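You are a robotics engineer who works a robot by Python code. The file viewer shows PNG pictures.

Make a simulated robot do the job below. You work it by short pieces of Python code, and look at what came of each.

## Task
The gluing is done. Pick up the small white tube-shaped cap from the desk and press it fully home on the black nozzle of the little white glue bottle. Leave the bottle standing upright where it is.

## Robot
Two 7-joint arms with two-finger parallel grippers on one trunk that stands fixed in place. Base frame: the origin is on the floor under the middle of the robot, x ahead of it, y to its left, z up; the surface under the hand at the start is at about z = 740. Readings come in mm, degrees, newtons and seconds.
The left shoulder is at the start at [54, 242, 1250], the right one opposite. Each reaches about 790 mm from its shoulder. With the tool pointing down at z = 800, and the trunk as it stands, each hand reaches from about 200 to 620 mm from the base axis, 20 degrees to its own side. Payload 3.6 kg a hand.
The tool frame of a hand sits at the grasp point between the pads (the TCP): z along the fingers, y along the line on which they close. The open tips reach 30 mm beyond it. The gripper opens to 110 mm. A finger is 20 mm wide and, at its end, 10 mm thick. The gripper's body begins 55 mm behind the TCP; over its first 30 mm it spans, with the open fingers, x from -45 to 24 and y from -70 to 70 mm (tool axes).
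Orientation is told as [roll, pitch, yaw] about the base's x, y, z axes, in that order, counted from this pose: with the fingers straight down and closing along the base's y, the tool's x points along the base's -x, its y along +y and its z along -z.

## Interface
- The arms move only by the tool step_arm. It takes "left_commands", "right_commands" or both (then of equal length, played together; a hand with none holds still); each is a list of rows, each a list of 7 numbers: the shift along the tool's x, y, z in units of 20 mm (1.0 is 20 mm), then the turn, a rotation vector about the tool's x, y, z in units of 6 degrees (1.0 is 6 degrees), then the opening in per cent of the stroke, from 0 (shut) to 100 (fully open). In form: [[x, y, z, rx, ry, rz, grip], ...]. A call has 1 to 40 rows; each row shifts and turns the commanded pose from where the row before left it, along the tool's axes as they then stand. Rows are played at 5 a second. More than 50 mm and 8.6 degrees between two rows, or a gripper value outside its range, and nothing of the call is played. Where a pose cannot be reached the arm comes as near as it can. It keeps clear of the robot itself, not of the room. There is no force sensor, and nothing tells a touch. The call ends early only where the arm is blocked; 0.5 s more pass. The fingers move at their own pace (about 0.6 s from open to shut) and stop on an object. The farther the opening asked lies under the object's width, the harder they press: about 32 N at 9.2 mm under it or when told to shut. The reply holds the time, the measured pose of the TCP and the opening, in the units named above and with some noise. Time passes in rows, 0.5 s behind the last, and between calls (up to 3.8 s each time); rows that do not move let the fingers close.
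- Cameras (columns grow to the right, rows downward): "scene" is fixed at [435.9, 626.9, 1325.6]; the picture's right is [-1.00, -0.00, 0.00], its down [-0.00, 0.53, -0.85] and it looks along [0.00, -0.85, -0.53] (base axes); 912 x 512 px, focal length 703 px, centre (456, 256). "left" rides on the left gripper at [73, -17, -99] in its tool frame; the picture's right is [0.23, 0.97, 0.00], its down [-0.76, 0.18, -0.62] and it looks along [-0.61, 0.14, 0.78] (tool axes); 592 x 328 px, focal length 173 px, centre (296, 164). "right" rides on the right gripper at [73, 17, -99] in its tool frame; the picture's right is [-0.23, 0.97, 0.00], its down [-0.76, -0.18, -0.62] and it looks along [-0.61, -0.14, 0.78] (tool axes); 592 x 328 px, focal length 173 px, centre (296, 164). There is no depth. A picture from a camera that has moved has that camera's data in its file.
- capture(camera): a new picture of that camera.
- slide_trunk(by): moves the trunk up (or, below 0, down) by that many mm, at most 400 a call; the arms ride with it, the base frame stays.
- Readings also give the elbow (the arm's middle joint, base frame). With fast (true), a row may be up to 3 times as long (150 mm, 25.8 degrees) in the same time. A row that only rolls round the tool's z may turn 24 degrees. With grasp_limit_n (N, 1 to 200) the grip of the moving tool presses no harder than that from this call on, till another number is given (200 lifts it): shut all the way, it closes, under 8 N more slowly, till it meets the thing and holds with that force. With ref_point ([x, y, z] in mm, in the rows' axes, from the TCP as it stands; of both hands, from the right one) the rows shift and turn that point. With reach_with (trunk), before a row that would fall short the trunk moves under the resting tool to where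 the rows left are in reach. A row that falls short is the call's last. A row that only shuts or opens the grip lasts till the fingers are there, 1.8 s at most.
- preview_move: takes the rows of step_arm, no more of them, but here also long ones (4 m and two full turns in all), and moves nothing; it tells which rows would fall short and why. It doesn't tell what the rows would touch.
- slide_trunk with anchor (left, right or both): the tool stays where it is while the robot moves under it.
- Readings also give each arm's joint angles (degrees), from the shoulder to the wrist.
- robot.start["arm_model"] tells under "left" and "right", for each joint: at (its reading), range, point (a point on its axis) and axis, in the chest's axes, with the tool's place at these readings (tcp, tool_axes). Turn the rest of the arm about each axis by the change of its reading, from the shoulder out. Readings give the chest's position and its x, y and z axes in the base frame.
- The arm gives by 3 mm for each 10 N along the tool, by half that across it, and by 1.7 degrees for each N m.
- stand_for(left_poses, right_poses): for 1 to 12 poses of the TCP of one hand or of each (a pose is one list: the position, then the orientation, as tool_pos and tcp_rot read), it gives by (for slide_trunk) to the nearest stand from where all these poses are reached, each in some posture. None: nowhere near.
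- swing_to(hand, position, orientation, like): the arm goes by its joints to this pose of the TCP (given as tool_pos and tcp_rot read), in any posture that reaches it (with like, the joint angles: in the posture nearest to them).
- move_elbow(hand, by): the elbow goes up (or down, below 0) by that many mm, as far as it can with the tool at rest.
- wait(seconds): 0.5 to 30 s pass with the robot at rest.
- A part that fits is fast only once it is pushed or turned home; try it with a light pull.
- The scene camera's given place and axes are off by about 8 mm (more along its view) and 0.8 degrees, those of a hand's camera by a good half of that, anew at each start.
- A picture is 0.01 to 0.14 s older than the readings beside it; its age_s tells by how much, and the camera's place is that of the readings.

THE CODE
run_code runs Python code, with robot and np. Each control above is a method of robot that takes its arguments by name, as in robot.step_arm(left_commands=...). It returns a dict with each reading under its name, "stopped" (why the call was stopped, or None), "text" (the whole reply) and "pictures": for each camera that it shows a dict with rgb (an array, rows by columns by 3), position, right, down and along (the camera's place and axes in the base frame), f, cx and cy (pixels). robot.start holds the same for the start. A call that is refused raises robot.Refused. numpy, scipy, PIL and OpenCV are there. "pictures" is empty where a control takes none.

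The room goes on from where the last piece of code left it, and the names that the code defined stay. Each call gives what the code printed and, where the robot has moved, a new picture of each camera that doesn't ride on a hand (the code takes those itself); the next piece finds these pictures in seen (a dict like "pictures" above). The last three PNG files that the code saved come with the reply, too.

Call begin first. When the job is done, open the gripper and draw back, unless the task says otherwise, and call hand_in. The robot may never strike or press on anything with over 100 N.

Request:
begin()

```text
The code runs in /workdir/runs/start0.
t: 0.0
left_tool_pos: [354.8, 210.8, 1129.8]
left_tcp_rot: [-0.1, 0.1, 0.2]
left_grip_width: 109.9
left_joint angles: [99.0, 54.4, -78.8, 129.5, -122.2, 123.5, -146.6]
left_elbow: [256.6, 478.3, 1268.9]
right_tool_pos: [561.6, -155.2, 1035.3]
right_tcp_rot: [0.0, -0.1, 0.0]
right_grip_width: 110.2
right_joint angles: [80.8, 23.6, -69.2, 73.9, 116.1, -124.4, 89.7]
right_elbow: [343.8, -341.1, 1184.6]
trunk travel left (down, up): [-365.0, 398.0]
chest position: [35.0, -0.3, 1251.0]
chest axes: [[0.9954, -0.0002, -0.0963], [0.0002, 1.0, -0.0001], [0.0963, 0.0, 0.9954]]
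at 0 s; pictures: scene
```

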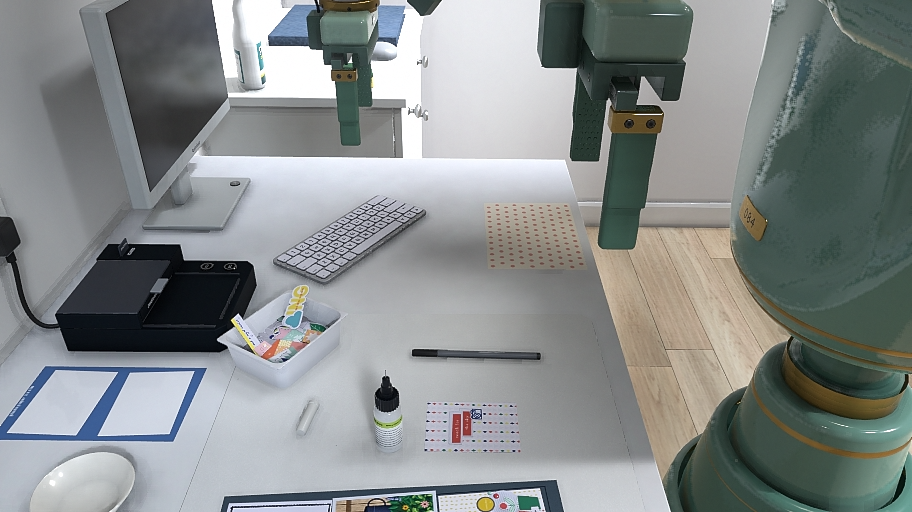

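```python
from PIL import Image
import json
print(robot.start.keys())
print(robot.start['arm_model'])
def sv(p,name,box=None,sc=1):
    im=Image.fromarray(np.asarray(p['rgb']).astype(np.uint8))
    if box: im=im.crop(box)
    if sc!=1: im=im.resize((int(im.width*sc),int(im.height*sc)),Image.LANCZOS)
    im.save(name)
def ray(p,u,v):
    d=np.array(p['along'])+np.array(p['right'])*(u-p['cx'])/p['f']+np.array(p['down'])*(v-p['cy'])/p['f']
    return np.array(p['position'],float),d/np.linalg.norm(d)
def onz(p,u,v,z):
    o,d=ray(p,u,v); return o+d*(z-o[2])/d[2]
def proj(p,X):
    d=np.array(X,float)-np.array(p['position'])
    w=d@np.array(p['along'])
    return np.array([p['cx']+p['f']*(d@np.array(p['right']))/w,p['cy']+p['f']*(d@np.array(p['down']))/w])
s0=robot.start['pictures']['scene']
print({k:v for k,v in s0.items() if k!='rgb'})
sv(s0,'a.png',(270,340,450,470),6)
print(onz(s0,300,433,745),onz(s0,315,402,745),onz(s0,389,444,740))
r=robot.capture(camera='left'); sv(r['pictures']['left'],'l.png',sc=2)
print(r['text'])
r=robot.capture(camera='right'); sv(r['pictures']['right'],'r.png',sc=2)
print({k:v for k,v in r['pictures']['right'].items() if k!='rgb'})
```

```text
dict_keys(['stopped', 'text', 't', 'left_tool_pos', 'left_tcp_rot', 'left_grip_width', 'left_joint angles', 'left_elbow', 'right_tool_pos', 'right_tcp_rot', 'right_grip_width', 'right_joint angles', 'right_elbow', 'trunk travel left (down, up)', 'chest position', 'chest axes', 'pictures', 'arm_model'])
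{'left': {'at': [99.02, 54.39, -78.75, 129.54, -122.23, 123.52, -146.58], 'range': [[-66.0, 170.0], [-23.0, 147.0], [-147.0, 147.0], [2.0, 144.0], [-164.0, 164.0], [-164.0, 164.0], [-172.0, 172.0]], 'point': [[19.3, 173.6, 0.2], [19.3, 241.6, 0.2], [73.1, 317.7, 8.8], [220.8, 478.7, 38.1], [267.8, 398.1, 63.3], [310.4, 210.5, 99.9], [315.7, 210.4, 45.1]], 'axis': [[0.0, -1.0, -0.0001], [-0.1573, -0.0001, 0.9876], [-0.5749, -0.813, -0.0916], [0.3108, -0.1135, -0.9437], [-0.2177, 0.958, -0.1869], [0.4253, 0.7246, 0.5423], [-0.0956, 0.0014, 0.9954]], 'slides': [False, False, False, False, False, False, False], 'tcp': [328.6, 210.2, -89.3], 'tool_axes': [[-0.9954, -0.0024, -0.0956], [-0.0022, 1.0, -0.0016], [0.0956, -0.0014, -0.9954]]}, 'right': {'at': [80.75, 23.62, -69.21, 73.92, 116.09, -124.38, 89.71], 'range': [[-66.0, 170.0], [-23.0, 147.0], [-147.0, 147.0], [2.0, 144.0], [-164.0, 164.0], [-164.0, 164.0], [-172.0, 172.0]], 'point': [[19.3, -173.7, 0.2], [19.3, -241.8, 0.2], [104.0, -279.3, -13.5], [313.9, -341.8, -37.1], [396.7, -294.3, -21.6], [526.0, -154.9, 25.1], [531.4, -154.9, -29.7]], 'axis': [[0.0, -1.0, -0.0001], [-0.1602, 0.0001, -0.9871], [0.9044, -0.4007, -0.1468], [0.0094, -0.3253, 0.9456], [0.6604, 0.712, 0.2384], [0.9107, -0.0039, -0.4131], [0.0978, -0.0008, -0.9952]], 'slides': [False, False, False, False, False, False, False], 'tcp': [544.6, -155.0, -164.0], 'tool_axes': [[-0.9952, -0.0009, -0.0978], [-0.0009, 1.0, -0.0009], [0.0978, -0.0008, -0.9952]]}}
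{'position': array([ 435.9,  626.9, 1325.6]), 'right': array([-1.e+00, -6.e-04,  0.e+00]), 'down': array([-3.000e-04,  5.265e-01, -8.502e-01]), 'along': array([ 5.000e-04, -8.502e-01, -5.265e-01]), 'f': 703.4, 'cx': 456.0, 'cy': 256.0, 'age_s': 0.134}
[610.13679747  64.22427781 745.        ] [601.8220638   15.05745963 745.        ] [510.23003629  75.72750465 740.        ]
taken
{'position': array([ 489.4, -137.8, 1132.3]), 'right': array([ 0.2291,  0.9734, -0.0015]), 'down': array([ 0.7605, -0.1781,  0.6244]), 'along': array([ 0.6075, -0.1442, -0.7811]), 'f': 172.6, 'cx': 296.0, 'cy': 164.0, 'age_s': 0.114}
at 0 s; pictures: a.png, l.png, r.png
```

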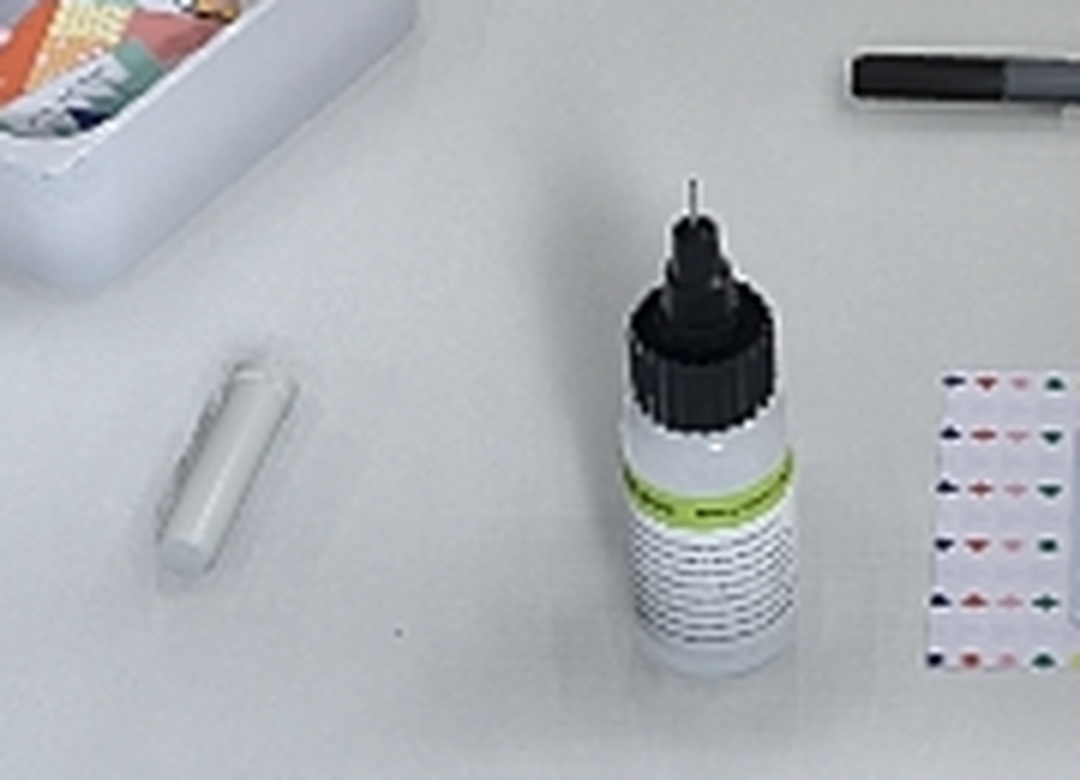

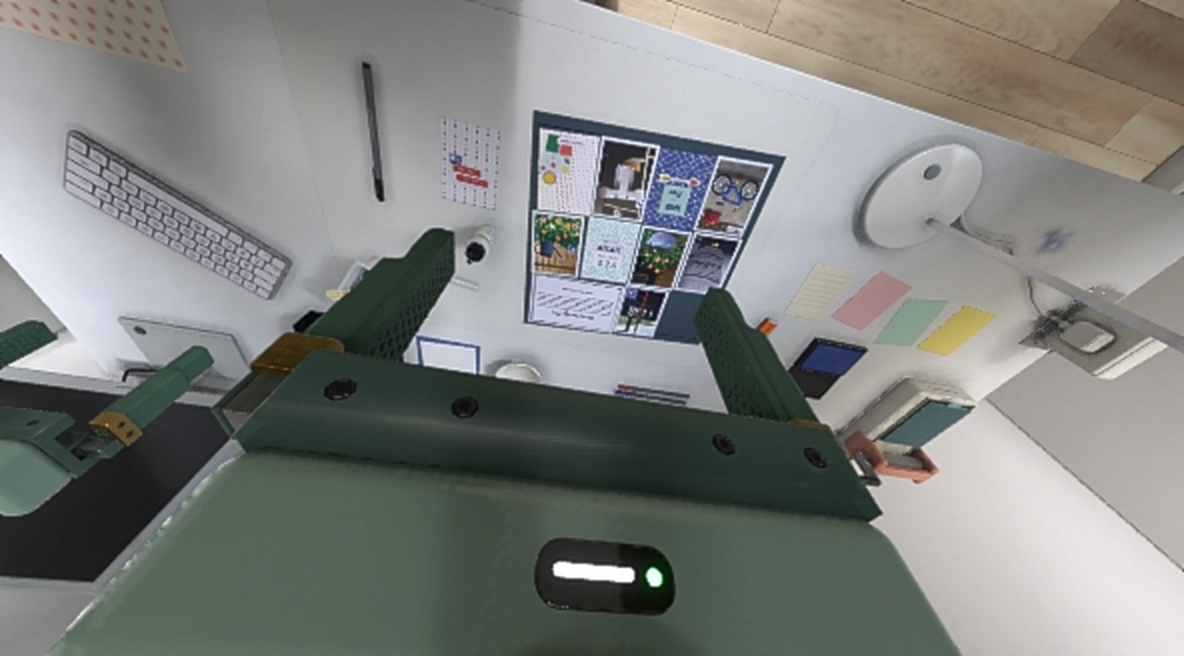

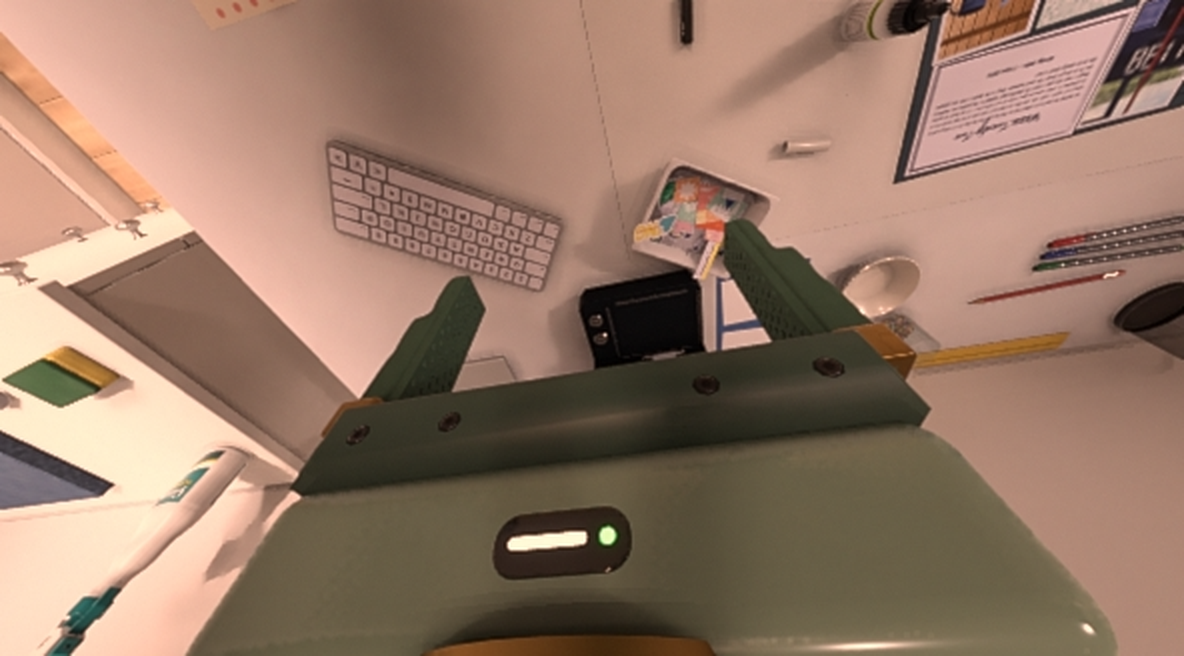

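```python
from scipy.spatial.transform import Rotation as Rot
R0=np.diag([-1.,1,-1])
def rpy2R(r): return Rot.from_euler('xyz',r,degrees=True).as_matrix()@R0
def R2rpy(R): return Rot.from_matrix(R@R0.T).as_euler('xyz',degrees=True)
last=robot.start
def pose(h,r=None):
    r=r or last
    return np.array(r[h+'_tool_pos'],float),rpy2R(r[h+'_tcp_rot'])
def mkrows(p0,Ra,p1,Rb,g,vmm=25,vdeg=6,nmin=1):
    rv=Rot.from_matrix(Ra.T@Rb).as_rotvec()
    n=int(max(nmin,np.ceil(np.linalg.norm(p1-p0)/vmm),np.ceil(np.degrees(np.linalg.norm(rv))/vdeg)))
    rows=[];R=Ra.copy()
    for i in range(n):
        d=R.T@((p1-p0)/n)
        rows.append([*map(float,d/20),*map(float,np.degrees(rv)/n/6),float(g)])
        R=R@Rot.from_rotvec(rv/n).as_matrix()
    return rows
pl=robot.capture(camera='left')['pictures']['left']
print('lamp base',onz(pl,462,97,750),onz(pl,466,111,755))
for z in (900,1000,1100): print(onz(pl,592,166,z))
print('bottle',onz(pl,242,119,740))
for a in (20,30,45):
  for yaw in (80,):
    print(a,robot.stand_for(left_poses=[[606,50,770,0,a,yaw]]), )
import inspect
print([m for m in dir(robot) if not m.startswith('_')])
```

```text
lamp base [324.58900933 664.38112886 750.        ] [353.78651175 701.71490659 755.        ]
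[376.45185771 961.50801444 900.        ]
[ 347.91670671  728.34417511 1000.        ]
[ 319.3815557   495.18033578 1100.        ]
bottle [531.02249221  84.267788   740.        ]
20 {'stopped': None, 'text': 'by: -300.0', 'by': -300.0, 'pictures': {}}
30 {'stopped': None, 'text': 'by: -300.0', 'by': -300.0, 'pictures': {}}
45 {'stopped': None, 'text': 'by: -300.0', 'by': -300.0, 'pictures': {}}
['Refused', 'start']
at 0 s; pictures: scene
```

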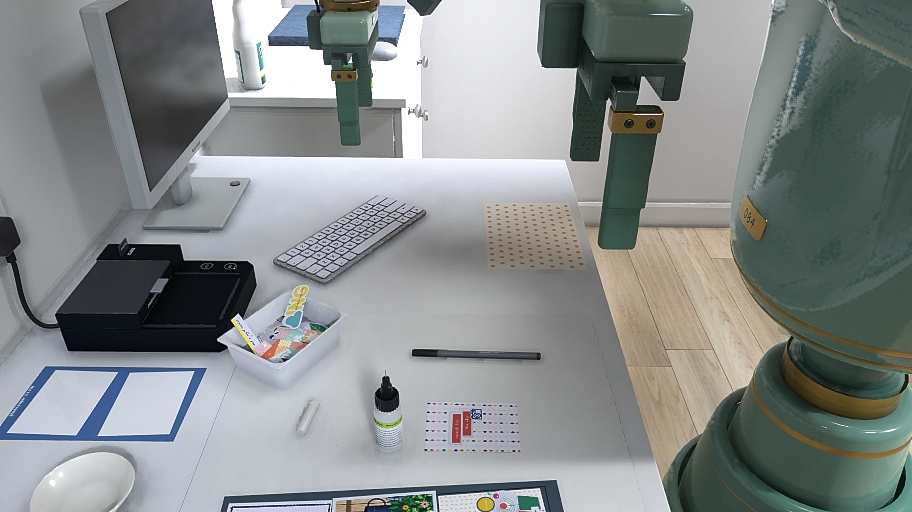

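```python
AM=robot.start['arm_model']
def fk(h,q,r=None,chest=None):
    m=AM[h]; r=r or last
    R=np.eye(3); t=np.zeros(3); pts=[]
    for i in range(7):
        a=np.array(m['axis'][i]); a=a/np.linalg.norm(a); p=np.array(m['point'][i])
        pts.append(R@p+t)
        Ri=Rot.from_rotvec(a*np.radians(q[i]-m['at'][i])).as_matrix()
        t=t+R@(p-Ri@p); R=R@Ri
    C=np.array(r['chest axes']).T; c=np.array(r['chest position'])
    if chest is not None: c=np.array(chest,float)
    return C@(R@np.array(m['tcp'])+t)+c, C@R@np.array(m['tool_axes']).T, np.array([C@p+c for p in pts])
p,R,pts=fk('left',last['left_joint angles']); print(p,R2rpy(R),pts.round())
for poses in ([[606,50,770,0,30,80],[510,62,830,0,-60,0]],[[606,50,770,0,45,80],[510,62,830,0,-45,0]],[[510,62,830,0,-45,0]],[[510,62,830,0,-60,-30]],[[510,62,830,0,-45,-30]],[[606,50,770,0,0,0]],[[606,50,770,0,0,80]]):
    print(poses,robot.stand_for(left_poses=poses)['text'])
print(robot.stand_for(right_poses=[[510,62,780,0,-70,70]])['text'])
p0,Ra=pose('left')
rows=mkrows(p0,Ra,np.array([560,80,1100.]),rpy2R([0,35,80]),100)
print(robot.preview_move(left_commands=rows))
```

```text
[ 353.53483679  209.94335923 1130.14670182] [-0.07970892  0.11941418  0.14007006] [[  54.  173. 1249.]
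 [  54.  241. 1249.]
 [ 109.  317. 1253.]
 [ 259.  478. 1268.]
 [ 308.  398. 1288.]
 [ 354.  210. 1320.]
 [ 354.  210. 1265.]]
[[606, 50, 770, 0, 30, 80], [510, 62, 830, 0, -60, 0]] by: -300.0
[[606, 50, 770, 0, 45, 80], [510, 62, 830, 0, -45, 0]] by: -300.0
[[510, 62, 830, 0, -45, 0]] by: 0.0
[[510, 62, 830, 0, -60, -30]] by: 0.0
[[510, 62, 830, 0, -45, -30]] by: 0.0
[[606, 50, 770, 0, 0, 0]] by: -300.0
[[606, 50, 770, 0, 0, 80]] by: -300.0
by: -200.0
{'stopped': None, 'text': 'every row is in reach', 'every row is in reach': '', 'pictures': {}}
at 0 s; pictures: scene
```

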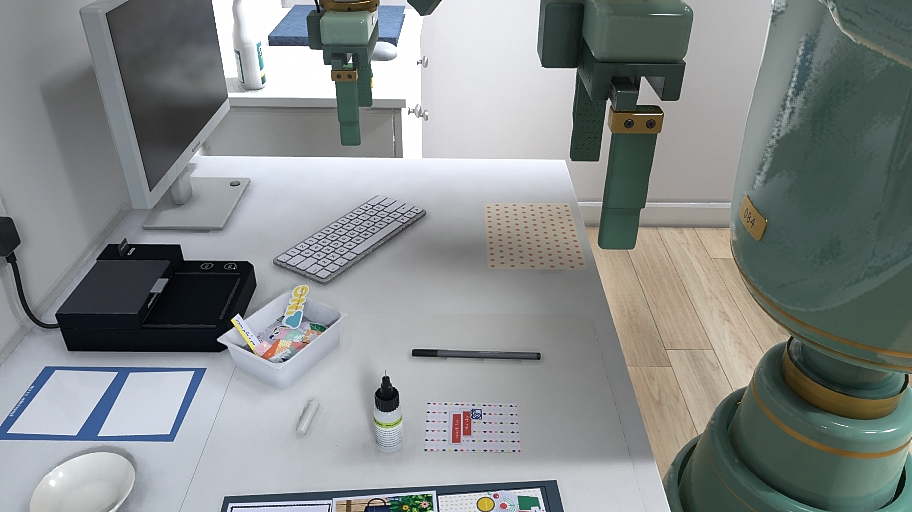

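```python
grip={'left':100,'right':100}
def show(r):
    print('t',r.get('t'),'stopped',r['stopped'])
    for h in ('left','right'):
        print(h,r[h+'_tool_pos'],r[h+'_tcp_rot'],r[h+'_grip_width'],'q',r[h+'_joint angles'],'elb',r[h+'_elbow'])
def mv(h,p1,rpy=None,g=None,vmm=25,vdeg=6,nmin=1,prev=True,quiet=False,**kw):
    global last
    p0,Ra=pose(h)
    Rb=Ra if rpy is None else (rpy if np.shape(rpy)==(3,3) else rpy2R(rpy))
    if g is not None: grip[h]=g
    rows=mkrows(p0,Ra,np.array(p1,float),Rb,grip[h],vmm,vdeg,nmin)
    assert len(rows)<=40,len(rows)
    if prev:
        t=robot.preview_move(**{h+'_commands':rows})['text']
        if 'every row is in reach' not in t:
            print('PREVIEW:',t); raise RuntimeError('not in reach')
    r=robot.step_arm(**{h+'_commands':rows},**kw); last=r
    if not quiet: show(r)
    elif r['stopped']: print('STOPPED',r['stopped'])
    return r
r=mv('right',[460,-220,1150],[0,0,0])
r=mv('left',[460,200,1170],[0,0,0])
r=robot.slide_trunk(by=-150); last=r; print(r['text'])
```

```text
t 1.9 stopped None
left [354.8, 210.9, 1129.9] [-0.1, 0.1, 0.2] 109.9 q [98.8, 54.4, -78.9, 129.5, -122.3, 123.3, -146.6] elb [257.6, 479.6, 1272.0]
right [459.2, -220.6, 1148.1] [0.1, -0.2, 0.0] 110.2 q [96.2, 45.4, -74.7, 104.2, 143.3, -132.9, 108.4] elb [291.9, -443.9, 1262.7]
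t 3.4 stopped None
left [459.6, 199.2, 1170.2] [-0.1, 0.4, 0.1] 109.9 q [107.1, 42.8, -85.2, 102.2, -122.6, 125.4, -163.1] elb [298.0, 436.5, 1301.7]
right [461.6, -220.1, 1149.4] [0.0, 0.0, 0.1] 110.2 q [96.3, 45.3, -74.9, 104.0, 143.4, -133.0, 108.4] elb [291.4, -442.6, 1261.0]
t: 5.8
left_tool_pos: [457.7, 197.9, 1021.0]
left_tcp_rot: [-0.1, -0.2, -0.3]
left_grip_width: 109.9
left_joint angles: [123.6, 47.6, -93.0, 114.4, -111.9, 116.8, -152.2]
left_elbow: [323.8, 451.5, 1177.1]
right_tool_pos: [459.0, -220.4, 999.8]
right_tcp_rot: [0.0, -0.1, 0.0]
right_grip_width: 110.2
right_joint angles: [123.7, 51.2, -96.9, 115.9, 142.2, -113.2, 101.4]
right_elbow: [310.9, -470.9, 1172.3]
trunk travel left (down, up): [-215.0, 548.0]
chest position: [83.8, 0.8, 1103.2]
chest axes: [[0.9725, 0.0, -0.2329], [0.0, 1.0, 0.0], [0.2329, 0.0, 0.9725]]
at 6 s; pictures: scene
```

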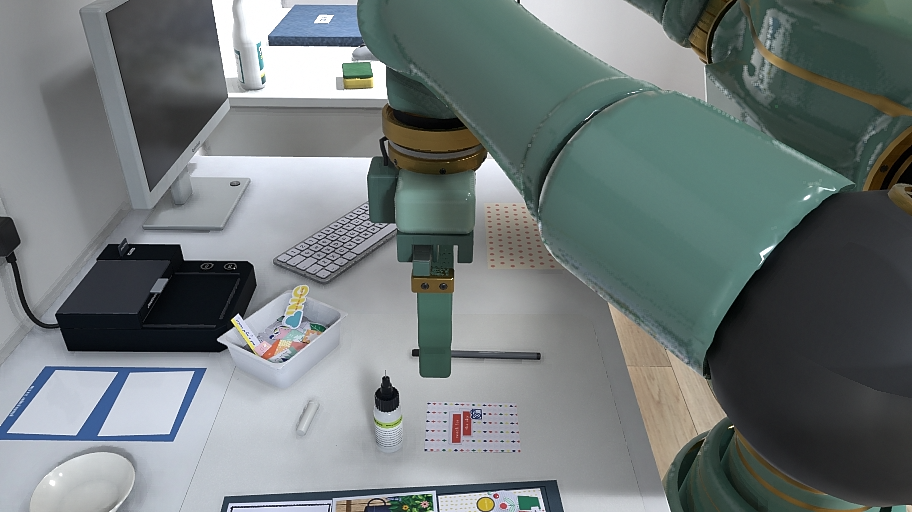

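```python
r=mv('right',[520,-220,1120],[0,0,0],quiet=True)
r=mv('left',[570,110,1090],[0,25,80])
r=robot.slide_trunk(by=-150); last=r; print(r['text'])
pl=robot.capture(camera='left')['pictures']['left']; sv(pl,'l.png',sc=2)
```

```text
t 10.8 stopped None
left [570.1, 109.6, 1089.1] [0.1, 24.8, 80.1] 109.9 q [115.2, 29.3, -77.9, 75.4, -102.9, 114.7, -85.6] elb [381.4, 369.5, 1158.8]
right [521.3, -219.4, 1117.7] [0.0, 0.0, 0.1] 110.2 q [136.5, 39.5, -99.1, 89.6, 161.1, -128.2, 96.6] elb [321.9, -417.2, 1235.9]
t: 13.4
left_tool_pos: [572.4, 109.0, 940.1]
left_tcp_rot: [0.2, 24.8, 80.2]
left_grip_width: 109.9
left_joint angles: [127.0, 37.1, -75.3, 94.5, -98.8, 111.0, -72.0]
left_elbow: [430.9, 405.2, 1005.7]
right_tool_pos: [541.8, -218.8, 946.4]
right_tcp_rot: [-0.1, 3.6, -0.1]
right_grip_width: 110.2
right_joint angles: [157.3, 42.8, -110.6, 100.5, 164.0, -118.7, 93.7]
right_elbow: [363.1, -438.0, 1100.0]
trunk travel left (down, up): [-65.0, 699.0]
chest position: [153.1, -0.6, 952.9]
chest axes: [[0.9046, 0.0, -0.4262], [0.0, 1.0, 0.0], [0.4262, 0.0, 0.9046]]
stopped: the arm was blocked; the commanded pose is now the measured one
the right hand was carried 21.0 mm aside
at 13 s; pictures: scene, l.png
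```

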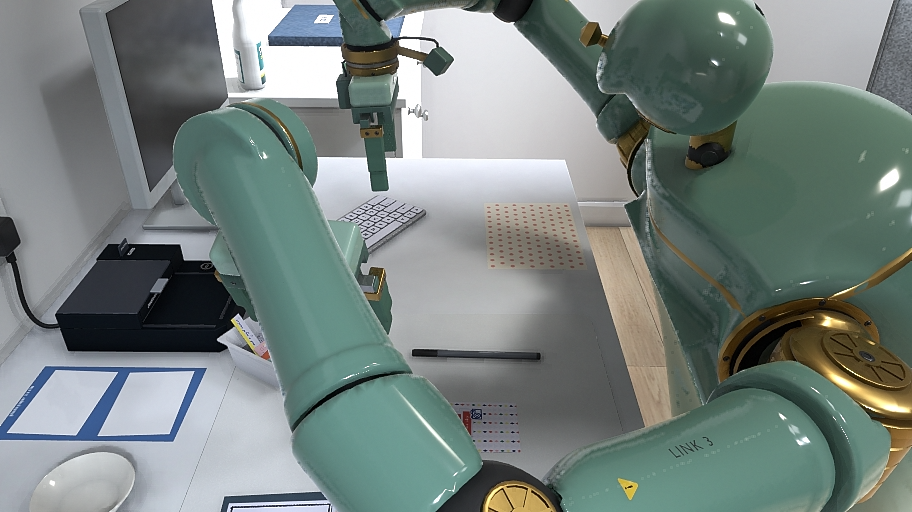

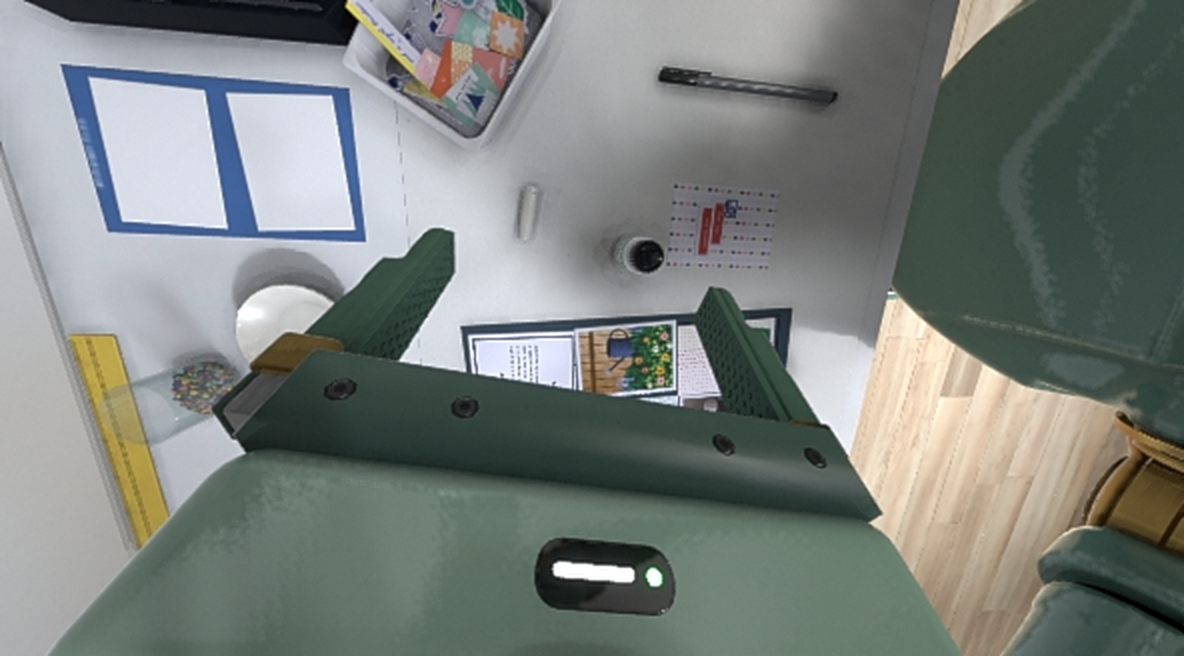

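```python
def cap_(c):
    return robot.capture(camera=c)['pictures'][c]
L1=pl
print(onz(pl,264.5,93,745),onz(pl,263,119,745))
r=mv('left',[615,85,860],[0,30,80],g=30)
r=robot.wait(seconds=0.5); last=r; show(r)
L2=cap_('left'); sv(L2,'l.png',sc=2)
print({k:v for k,v in L2.items() if k!='rgb'})
R2=cap_('right'); sv(R2,'r.png',sc=2)
```

```text
[610.44854903  39.47936393 745.        ] [613.33046265  82.09132949 745.        ]
t 15.1 stopped None
left [615.1, 85.8, 860.1] [0.2, 29.9, 80.1] 32.5 q [115.6, 33.7, -75.8, 88.8, -99.6, 99.5, -74.1] elb [445.0, 391.6, 951.1]
right [542.0, -218.8, 945.9] [-0.1, 3.6, -0.1] 110.2 q [157.2, 42.8, -110.6, 100.6, 163.9, -118.7, 93.7] elb [363.1, -438.0, 1100.0]
t 15.6 stopped None
left [614.7, 85.7, 860.6] [0.2, 29.9, 80.1] 32.5 q [115.7, 33.8, -75.8, 88.9, -99.6, 99.5, -74.0] elb [445.2, 391.1, 951.7]
right [541.5, -219.5, 946.7] [-0.1, 3.6, -0.1] 110.2 q [157.2, 42.8, -110.6, 100.6, 163.9, -118.6, 93.7] elb [363.1, -438.0, 1100.0]
{'position': array([628.2,  70.3, 982.2]), 'right': array([-0.9929, -0.0263,  0.1165]), 'down': array([-0.0074,  0.9871,  0.1595]), 'along': array([-0.1192,  0.1575, -0.9803]), 'f': 172.6, 'cx': 296.0, 'cy': 164.0, 'age_s': 0.126}
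at 16 s; pictures: scene, l.png, r.png
```

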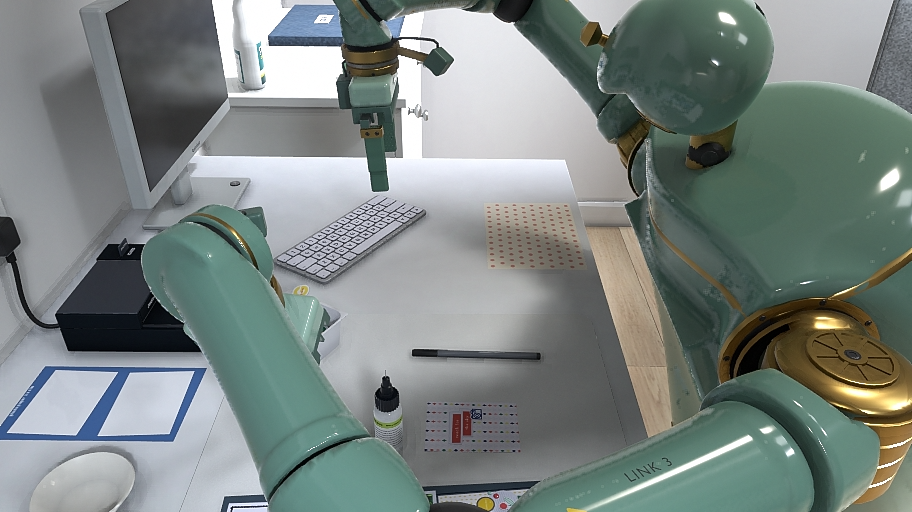

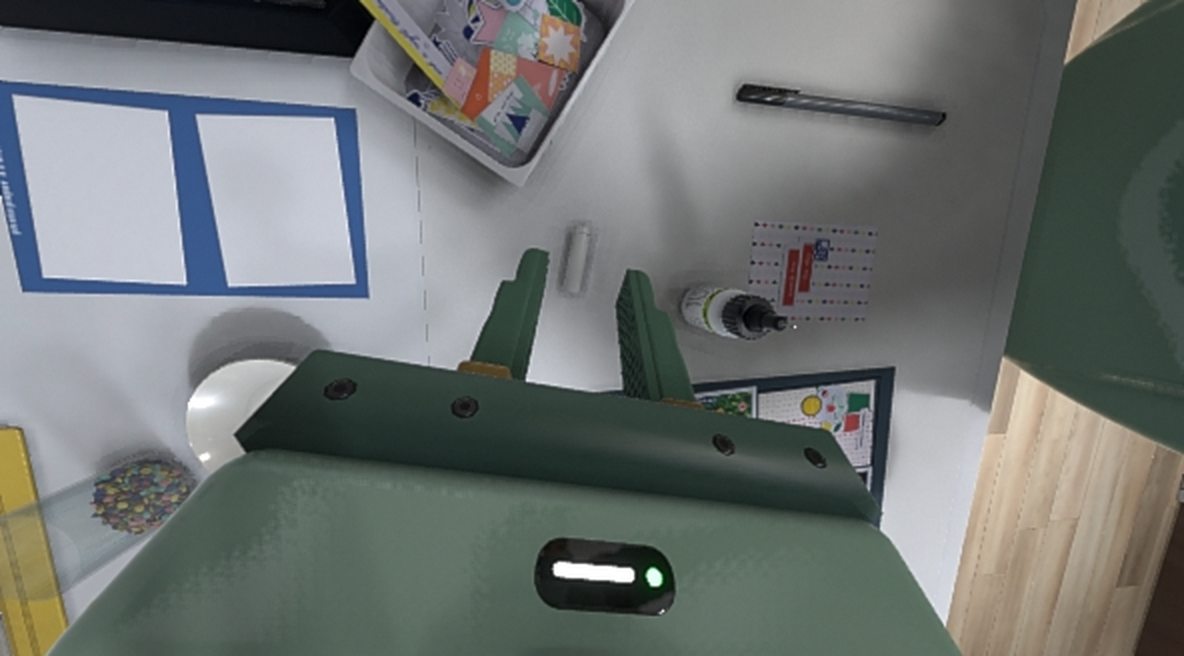

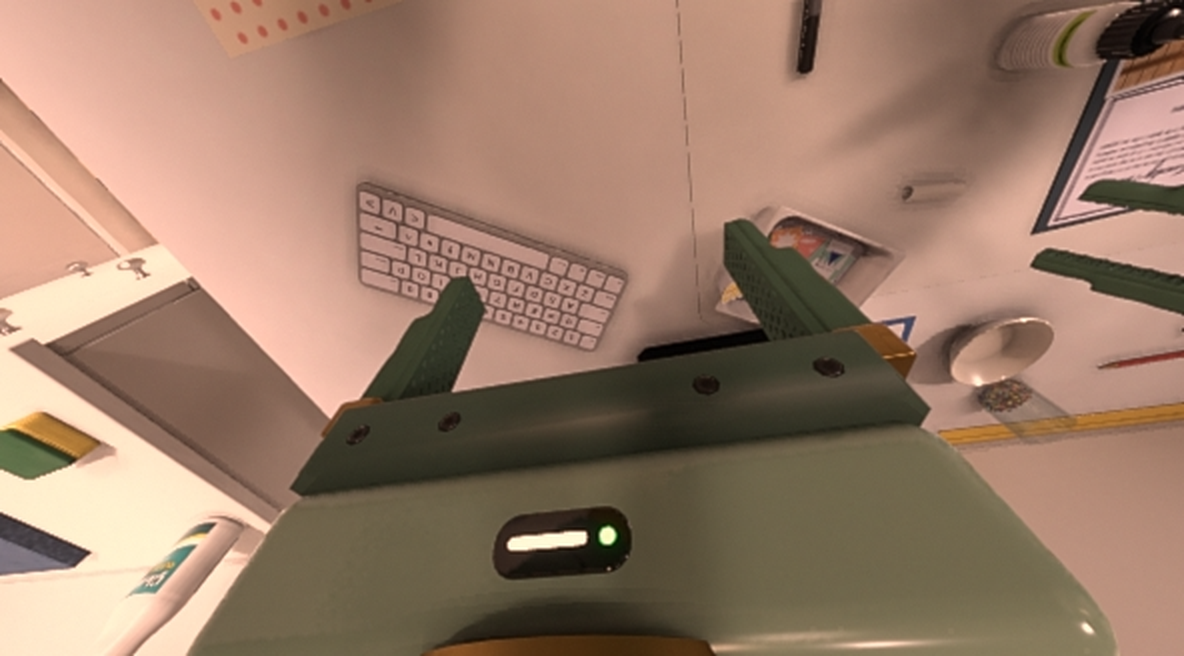

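```python
def snap(c,n=3):
    global last
    ps=[];P=[];Rs=[];Cp=[];Cr=[]
    for i in range(n):
        r=robot.capture(camera=c); p=r['pictures'][c]; ps.append(np.asarray(p['rgb']).astype(float))
        Cp.append(p['position']); Cr.append(np.array([p['right'],p['down'],p['along']]).T)
    out=dict(p); out['rgb']=np.mean(ps,0); out['position']=np.mean(Cp,0)
    Rm=Rot.from_matrix(np.array(Cr)).mean().as_matrix()
    out['right'],out['down'],out['along']=Rm.T
    out['spread']=(np.std(Cp,0),np.std(ps,0).mean())
    return out
r=robot.capture(camera='left'); print(r.keys())
views=[]
def view(h='left',n=3):
    global last
    last=robot.wait(seconds=0.6)
    p=snap(h,n); p['tcp']=pose(h); p['h']=h; return p
v=view(); views.append(v); print(v['spread'],v['position'])
for P,rp in [([590,130,900],[0,10,80]),([520,130,910],[-15,20,60]),([520,120,910],[0,0,30]),([540,100,900],[0,-15,0]),([580,130,900],[15,5,20]),([600,100,900],[10,35,70])]:
    try:
        mv('left',P,rp,quiet=True); views.append(view()); print(last['left_tool_pos'],last['left_tcp_rot'],last['left_joint angles'])
    except RuntimeError as e: print(P,e)
W=Image.new('RGB',(592*2,328*4))
for i,v in enumerate(views): W.paste(Image.fromarray(v['rgb'].astype(np.uint8)),(592*(i%2),328*(i//2)))
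W.save('a.png')
```

```text
dict_keys(['stopped', 'text', 'taken', 'pictures'])
(array([0., 0., 0.]), np.float64(4.951062507676805)) [628.2  70.3 982.1]
[589.6, 130.8, 900.9] [0.0, 10.1, 80.3] [131.3, 34.6, -86.1, 93.8, -107.6, 115.3, -76.1]
[517.8, 129.9, 909.2] [-15.0, 20.1, 59.9] [123.5, 48.6, -72.7, 116.9, -100.6, 100.7, -76.4]
[521.7, 119.6, 908.7] [0.0, 0.0, 30.1] [139.1, 33.5, -89.9, 107.7, -107.1, 119.0, -114.7]
[539.5, 99.9, 899.9] [0.3, -15.1, -0.2] [141.2, 31.9, -92.4, 114.3, -115.1, 108.6, -132.9]
[581.4, 129.8, 901.4] [15.0, 5.4, 20.0] [144.5, 19.8, -107.5, 83.2, -106.5, 129.2, -148.6]
STOPPED stopped in row 10 (right hand): the arm was blocked; the commanded pose is now the measured one
[599.4, 99.7, 899.0] [9.4, 34.2, 68.8] [124.6, 30.0, -84.2, 75.9, -88.3, 116.0, -100.6]
at 30 s; pictures: scene, a.png
```

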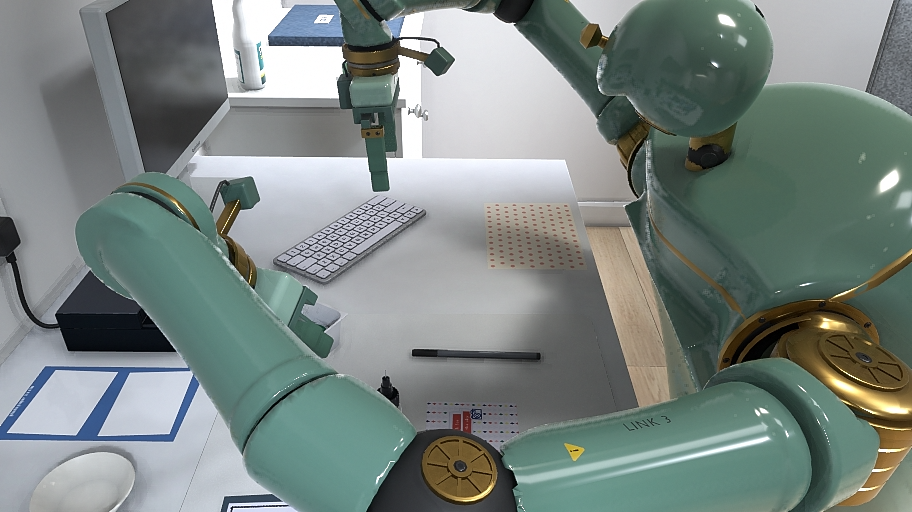

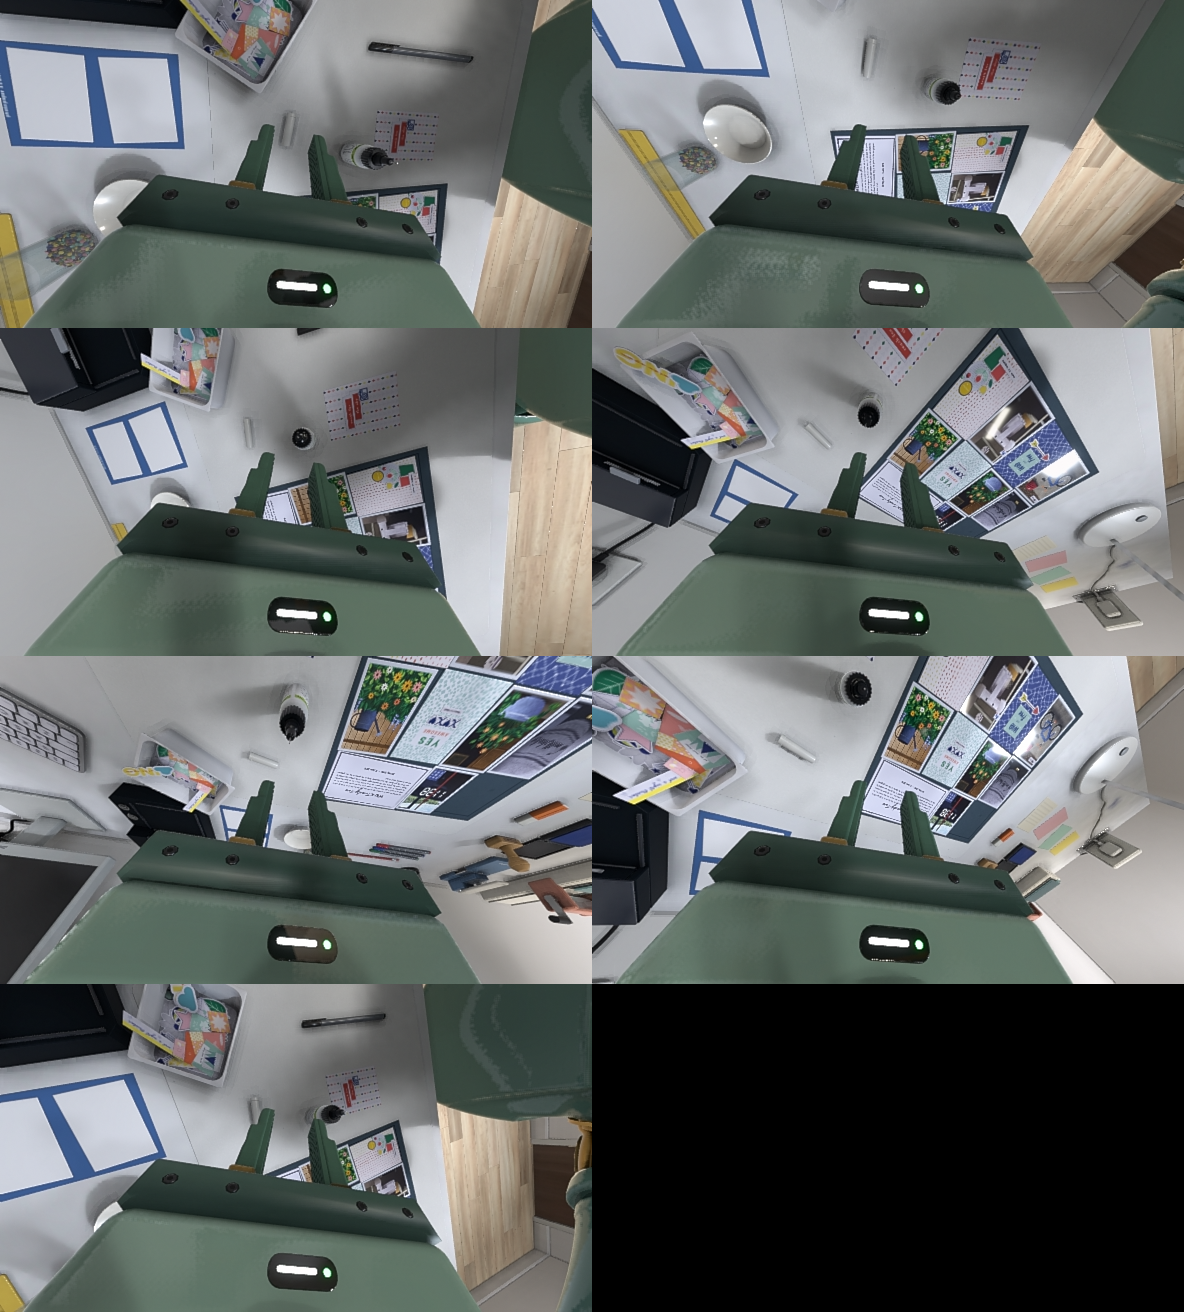

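```python
import cv2
from scipy.optimize import least_squares
show(last)
def camR(p): return np.array([p['right'],p['down'],p['along']]).T
def projN(p,X):
    d=(np.asarray(X,float)-p['position'])@camR(p)
    return np.stack([p['cx']+p['f']*d[...,0]/d[...,2],p['cy']+p['f']*d[...,1]/d[...,2]],-1),d[...,2]
X0,X1,Y0,Y1=340,860,-60,420
def ortho(p,z=740,res=1.0):
    xs=np.arange(X0,X1,res); ys=np.arange(Y0,Y1,res)
    G=np.stack([*np.meshgrid(xs,ys),np.full((len(ys),len(xs)),z)],-1)
    uv,w=projN(p,G)
    uv[w<=0]=-100
    im=cv2.remap(np.asarray(p['rgb']).astype(np.float32),(uv[...,0]-0.5).astype(np.float32),(uv[...,1]-0.5).astype(np.float32),cv2.INTER_CUBIC)
    return im,uv
os_=[ortho(v)[0] for v in views]+[ortho(s0)[0]]
W=Image.new('RGB',(520*3,480*3))
for i,o in enumerate(os_): W.paste(Image.fromarray(o.clip(0,255).astype(np.uint8)),(520*(i%3),480*(i//3)))
W.save('a.png')
for v in views:
    p,R=v['tcp']; print((R.T@(v['position']-p)).round(2),(R.T@camR(v)).round(3).ravel())
```

```text
t 29.9 stopped None
left [599.4, 99.7, 899.0] [9.4, 34.2, 68.8] 32.5 q [124.6, 30.0, -84.2, 75.9, -88.3, 116.0, -100.6] elb [456.5, 373.8, 992.1]
right [540.6, -218.8, 946.8] [-0.1, 3.6, -0.1] 110.2 q [157.6, 42.8, -110.6, 100.6, 164.2, -118.9, 93.9] elb [361.7, -438.7, 1101.5]
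[ 71.86 -15.52 -99.01] [ 0.229 -0.762 -0.605  0.974  0.179  0.142  0.    -0.622  0.783]
[ 73.44 -18.05 -97.84] [ 0.226 -0.761 -0.608  0.974  0.177  0.141  0.    -0.624  0.782]
[ 73.98 -18.7  -99.58] [ 0.227 -0.762 -0.607  0.974  0.178  0.142 -0.    -0.623  0.782]
[ 72.08 -16.47 -99.7 ] [ 0.225 -0.763 -0.605  0.974  0.176  0.14  -0.    -0.621  0.784]
[ 72.79 -15.92 -99.38] [ 0.226 -0.761 -0.608  0.974  0.178  0.14   0.002 -0.624  0.782]
[ 73.36 -17.51 -97.97] [ 0.227 -0.76  -0.609  0.974  0.177  0.141  0.001 -0.625  0.78 ]
[  72.09  -17.08 -100.11] [ 0.228 -0.762 -0.606  0.974  0.178  0.143 -0.001 -0.623  0.782]
at 30 s; pictures: a.png
```

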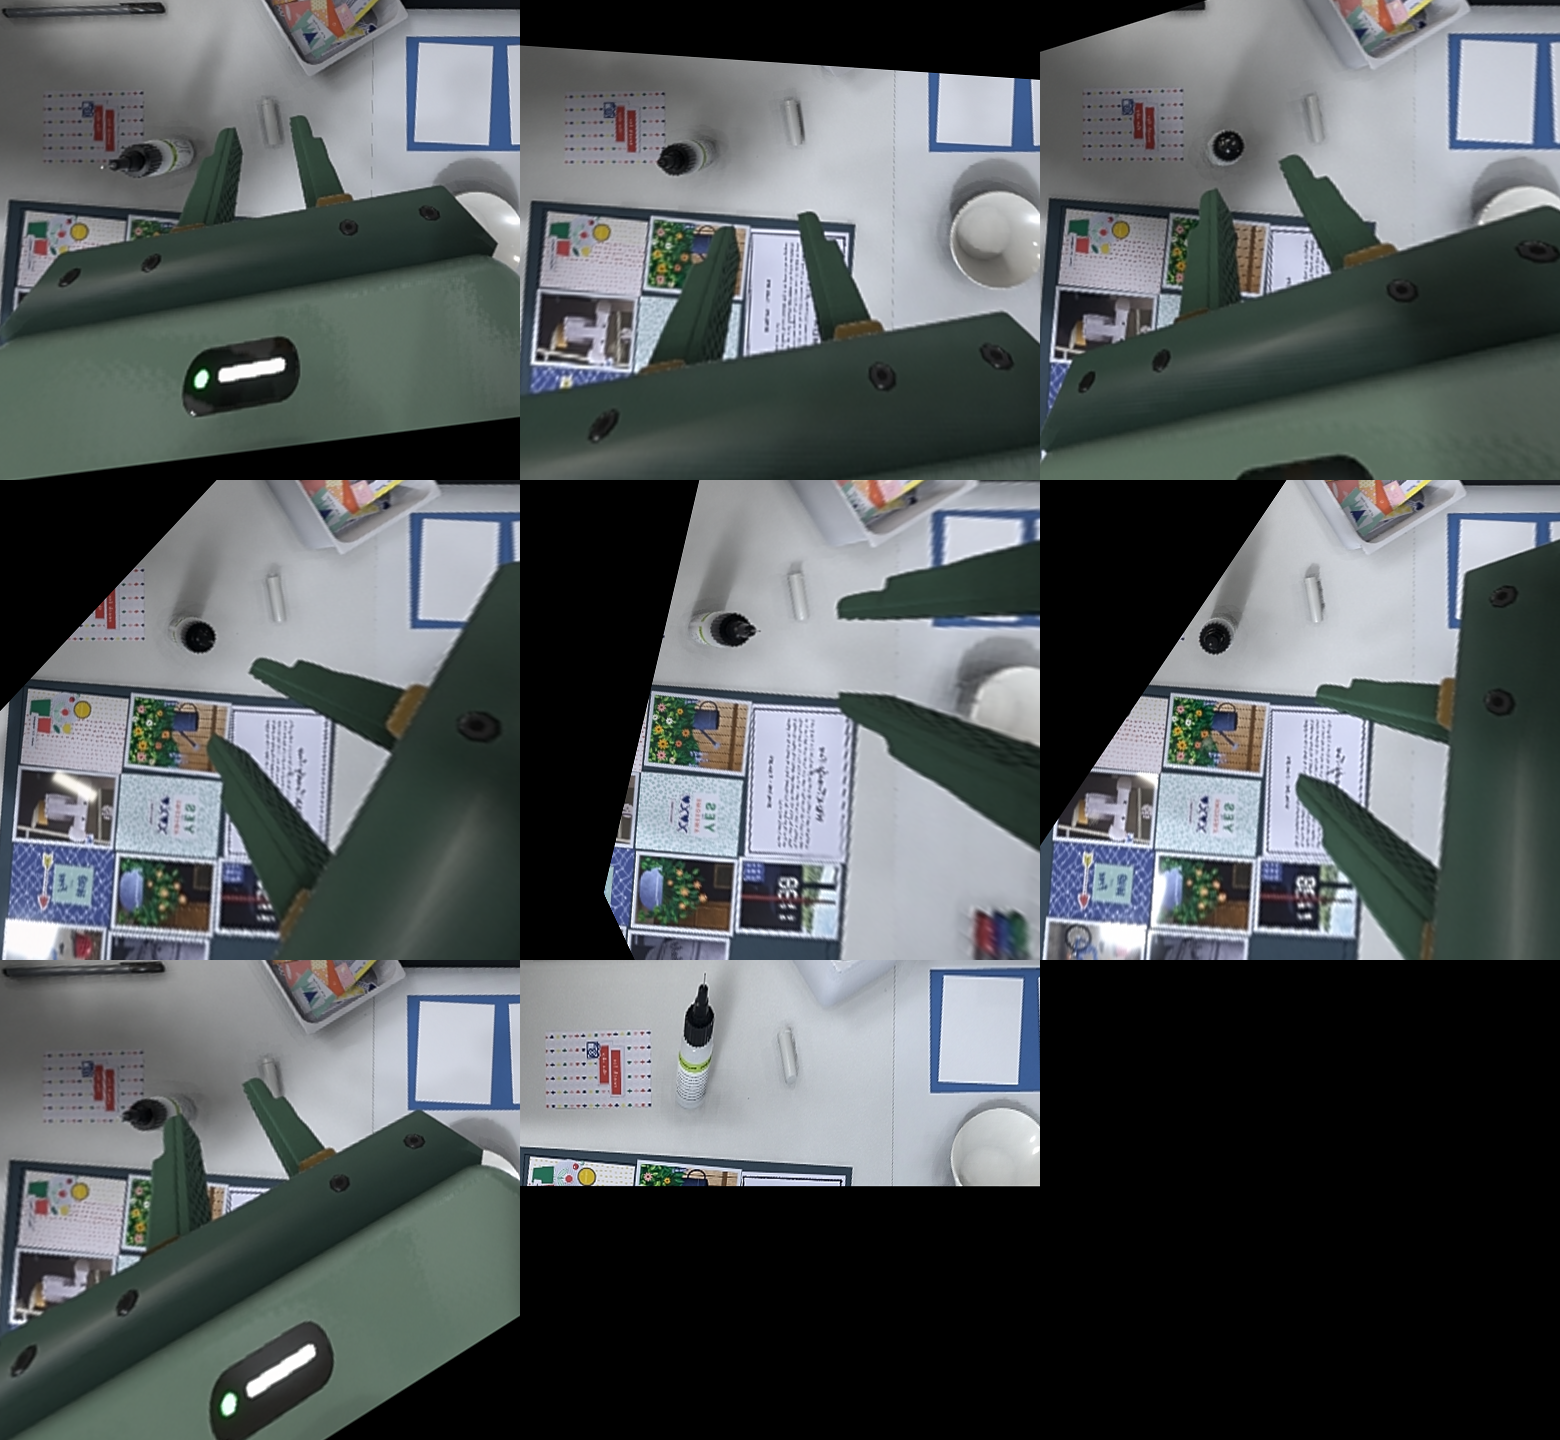

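```python
def handmask(h):
    m=np.ones((328,592),np.uint8)
    if h=='left':
        cv2.fillPoly(m,[np.array([(20,328),(112,215),(153,170),(222,175),(255,118),(280,120),(270,185),(303,188),(303,128),(328,128),(352,192),(420,210),(445,255),(482,328)])],0)
    return m
def flatmask(res=1.0):
    m=np.zeros((int((Y1-Y0)/res),int((X1-X0)/res)),np.uint8)
    for poly in ([(35,85),(150,85),(150,170),(35,170)],[(400,40),(520,40),(520,160),(400,160)],[(0,192),(345,215),(330,480),(0,480)]):
        cv2.fillPoly(m,[(np.array(poly)/res).astype(np.int32)],1)
    return m
def gray(o): return cv2.cvtColor(o.clip(0,255).astype(np.float32),cv2.COLOR_RGB2GRAY)
def tracks(vs,z=740,H=13,S=7):
    O=[];M=[]
    for v in vs:
        o,uv=ortho(v,z); 
        hm=v.get('mask',None)
        if hm is None: hm=handmask(v.get('h','scene')) if 'h' in v else np.ones(v['rgb'].shape[:2],np.uint8)
        m=cv2.remap(hm,uv[...,0].astype(np.float32),uv[...,1].astype(np.float32),cv2.INTER_NEAREST)
        O.append(cv2.GaussianBlur(gray(o),(0,0),1.2)); M.append(cv2.erode(m,np.ones((2*H+3,2*H+3),np.uint8),borderValue=0))
    fm=flatmask(); T=[]; used=np.ones_like(fm)
    for i in range(len(vs)):
        c=cv2.goodFeaturesToTrack(O[i],80,0.03,14,mask=(fm*M[i]*used),blockSize=9)
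        if c is None: continue
        for x,y in c[:,0].astype(int):
            if not(H+S<=x<O[i].shape[1]-H-S and H+S<=y<O[i].shape[0]-H-S): continue
            t=O[i][y-H:y+H+1,x-H:x+H+1]; obs=[(i,projN(vs[i],np.array([X0+x,Y0+y,z]))[0])]
            for j in range(len(vs)):
                if j==i or not M[j][y,x]: continue
                cc=cv2.matchTemplate(O[j][y-H-S:y+H+S+1,x-H-S:x+H+S+1],t,cv2.TM_CCOEFF_NORMED)
                b,a=np.unravel_index(cc.argmax(),cc.shape)
                if cc.max()<0.88 or not(0<a<2*S and 0<b<2*S): continue
                da=0.5*(cc[b,a-1]-cc[b,a+1])/(cc[b,a-1]-2*cc[b,a]+cc[b,a+1]); db=0.5*(cc[b-1,a]-cc[b+1,a])/(cc[b-1,a]-2*cc[b,a]+cc[b+1,a])
                obs.append((j,projN(vs[j],np.array([X0+x+a-S+da,Y0+y+b-S+db,z]))[0]))
            if len(obs)>=2: T.append(obs); cv2.circle(used,(int(x),int(y)),10,0,-1)
    return T
T=tracks(views); print(len(T),sum(map(len,T)),np.bincount([i for t in T for i,_ in t]))
def corr(v,c):
    q=dict(v); R=camR(v); q['position']=np.array(v['position'])+R@c[:3]
    q['right'],q['down'],q['along']=(R@Rot.from_rotvec(np.radians(c[3:6])).as_matrix()).T
    if len(c)>6: q['f']=v['f']*(1+c[6])
    return q
def resid(x,vs,T):
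    cs=[corr(v,x[:6]) for v in vs]; out=[]
    for t in T:
        Ps=np.array([onz(cs[i],u[0],u[1],x[6]) for i,u in t]); m=Ps.mean(0)
        for i,u in t: out+=list(projN(cs[i],m)[0]-u)
    return np.array(out)
x0=np.array([0,0,0,0,0,0,740.])
print('before',resid(x0,views,T).std())
s=least_squares(lambda x:np.r_[resid(x,views,T),x[:3]/4*.2,x[3:6]/.5*.2],x0,loss='soft_l1',f_scale=0.3)
print(s.x.round(2),resid(s.x,views,T).std(),np.median(abs(resid(s.x,views,T))))
print(np.sqrt(np.diag(np.linalg.inv(s.jac.T@s.jac)))*0.2)
calL=s.x[:6].copy()
```

```text
216 602 [ 38  78  60 138  96 134  58]
before 0.6600314948622683
[ 2.3600e+00  1.2400e+00 -3.3300e+00  2.7000e-01  1.4000e-01  9.0000e-02
  7.4379e+02] 0.48496761517529113 0.16205155193239307
[0.21981367 0.22151712 0.16225588 0.03684412 0.04020657 0.03162083
 0.11990795]
at 30 s; pictures: none, as the robot has not moved
```

```python
def tres(x,vs,t,z=None):
    cs=[corr(vs[i],x[:6]) for i,_ in t]
    Ps=np.array([onz(c,u[0],u[1],x[6] if z is None else z) for c,(i,u) in zip(cs,t)]); m=Ps.mean(0)
    return np.array([projN(c,m)[0]-u for c,(i,u) in zip(cs,t)]),m
T2=[t for t in T if abs(tres(s.x,views,t)[0]).max()<0.8]
reg=[]
for t in T2:
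    m=tres(s.x,views,t)[1]; reg.append(0 if m[1]>120 else (1 if m[0]<600 else 2))
print(len(T2),np.bincount(reg))
def res2(x):
    cs=[corr(v,np.r_[x[:6],x[9]/100]) for v in views]; out=[]
    for t,g in zip(T2,reg):
        m=np.mean([onz(cs[i],u[0],u[1],x[6+g]) for i,u in t],0)
        for i,u in t: out+=list(projN(cs[i],m)[0]-u)
    return np.r_[out,x[:3]/4*.2,x[3:6]/.5*.2,x[9]*FW]
for FW in (0.2,100):
    s2=least_squares(res2,np.r_[s.x,744,744,0],loss='soft_l1',f_scale=0.3)
    print(s2.x.round(2).tolist(),res2(s2.x).std(),(np.sqrt(np.diag(np.linalg.inv(s2.jac.T@s2.jac)))*0.2).round(2))
calL=s2.x[:6].copy()
# nominal mount
Rm=Rot.from_matrix(np.array([v['tcp'][1].T@camR(v) for v in views])).mean().as_matrix()
tm=np.mean([v['tcp'][1].T@(v['position']-v['tcp'][0]) for v in views],0); print(tm,Rm.round(4))
MOUNT={'left':(np.array([72.8,-17.,-99.]),Rm)}
def toolcam(h,cal):
    t,R=MOUNT[h]; return corr(dict(position=t,right=R[:,0],down=R[:,1],along=R[:,2],f=172.6,cx=296.,cy=164.),cal)
from PIL import ImageDraw
def crop(p,box,sc,pts=(),lines=(),gain=1,off=0):
    a=((np.asarray(p['rgb']).astype(float)-off)*gain).clip(0,255).astype(np.uint8)
    im=Image.fromarray(a).crop(box); im=im.resize((im.width*sc,im.height*sc),Image.BICUBIC); d=ImageDraw.Draw(im)
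    for u in pts:
        x,y=(u[0]-box[0])*sc,(u[1]-box[1])*sc; d.ellipse((x-2,y-2,x+2,y+2),fill='red')
    for l in lines:
        d.line([((u[0]-box[0])*sc,(u[1]-box[1])*sc) for u in l],fill='red')
    return im
tc=toolcam('left',calL); ls=[]
for sg in (-1,1):
    y=sg*32.5/2
    ls.append(projN(tc,np.array([[10,y,-10],[10,y,30],[-10,y,30],[-10,y,-10]]))[0]); ls.append(projN(tc,np.array([[10,y,30],[10,y+sg*10,30],[10,y+sg*10,10]]))[0])
crop(views[0],(230,100,360,200),9,lines=ls,gain=1.5).save('a.png')
```

```text
176 [158  17   1]
[3.8, 1.48, -3.72, 0.26, -0.15, -0.01, 744.06, 742.17, 743.84, -0.09] 0.2431293693370609 [0.34 0.28 0.3  0.04 0.06 0.04 0.16 0.43 1.56 0.1 ]
[3.88, 1.4, -3.93, 0.24, -0.16, -0.01, 744.01, 742.12, 743.62, -0.0] 0.24320357114395086 [0.34 0.27 0.21 0.04 0.06 0.04 0.15 0.43 1.55 0.  ]
[ 72.7991738  -17.03564317 -99.08250821] [[ 2.270e-01 -7.616e-01 -6.069e-01]
 [ 9.739e-01  1.777e-01  1.412e-01]
 [ 3.000e-04 -6.231e-01  7.821e-01]]
at 30 s; pictures: a.png
```

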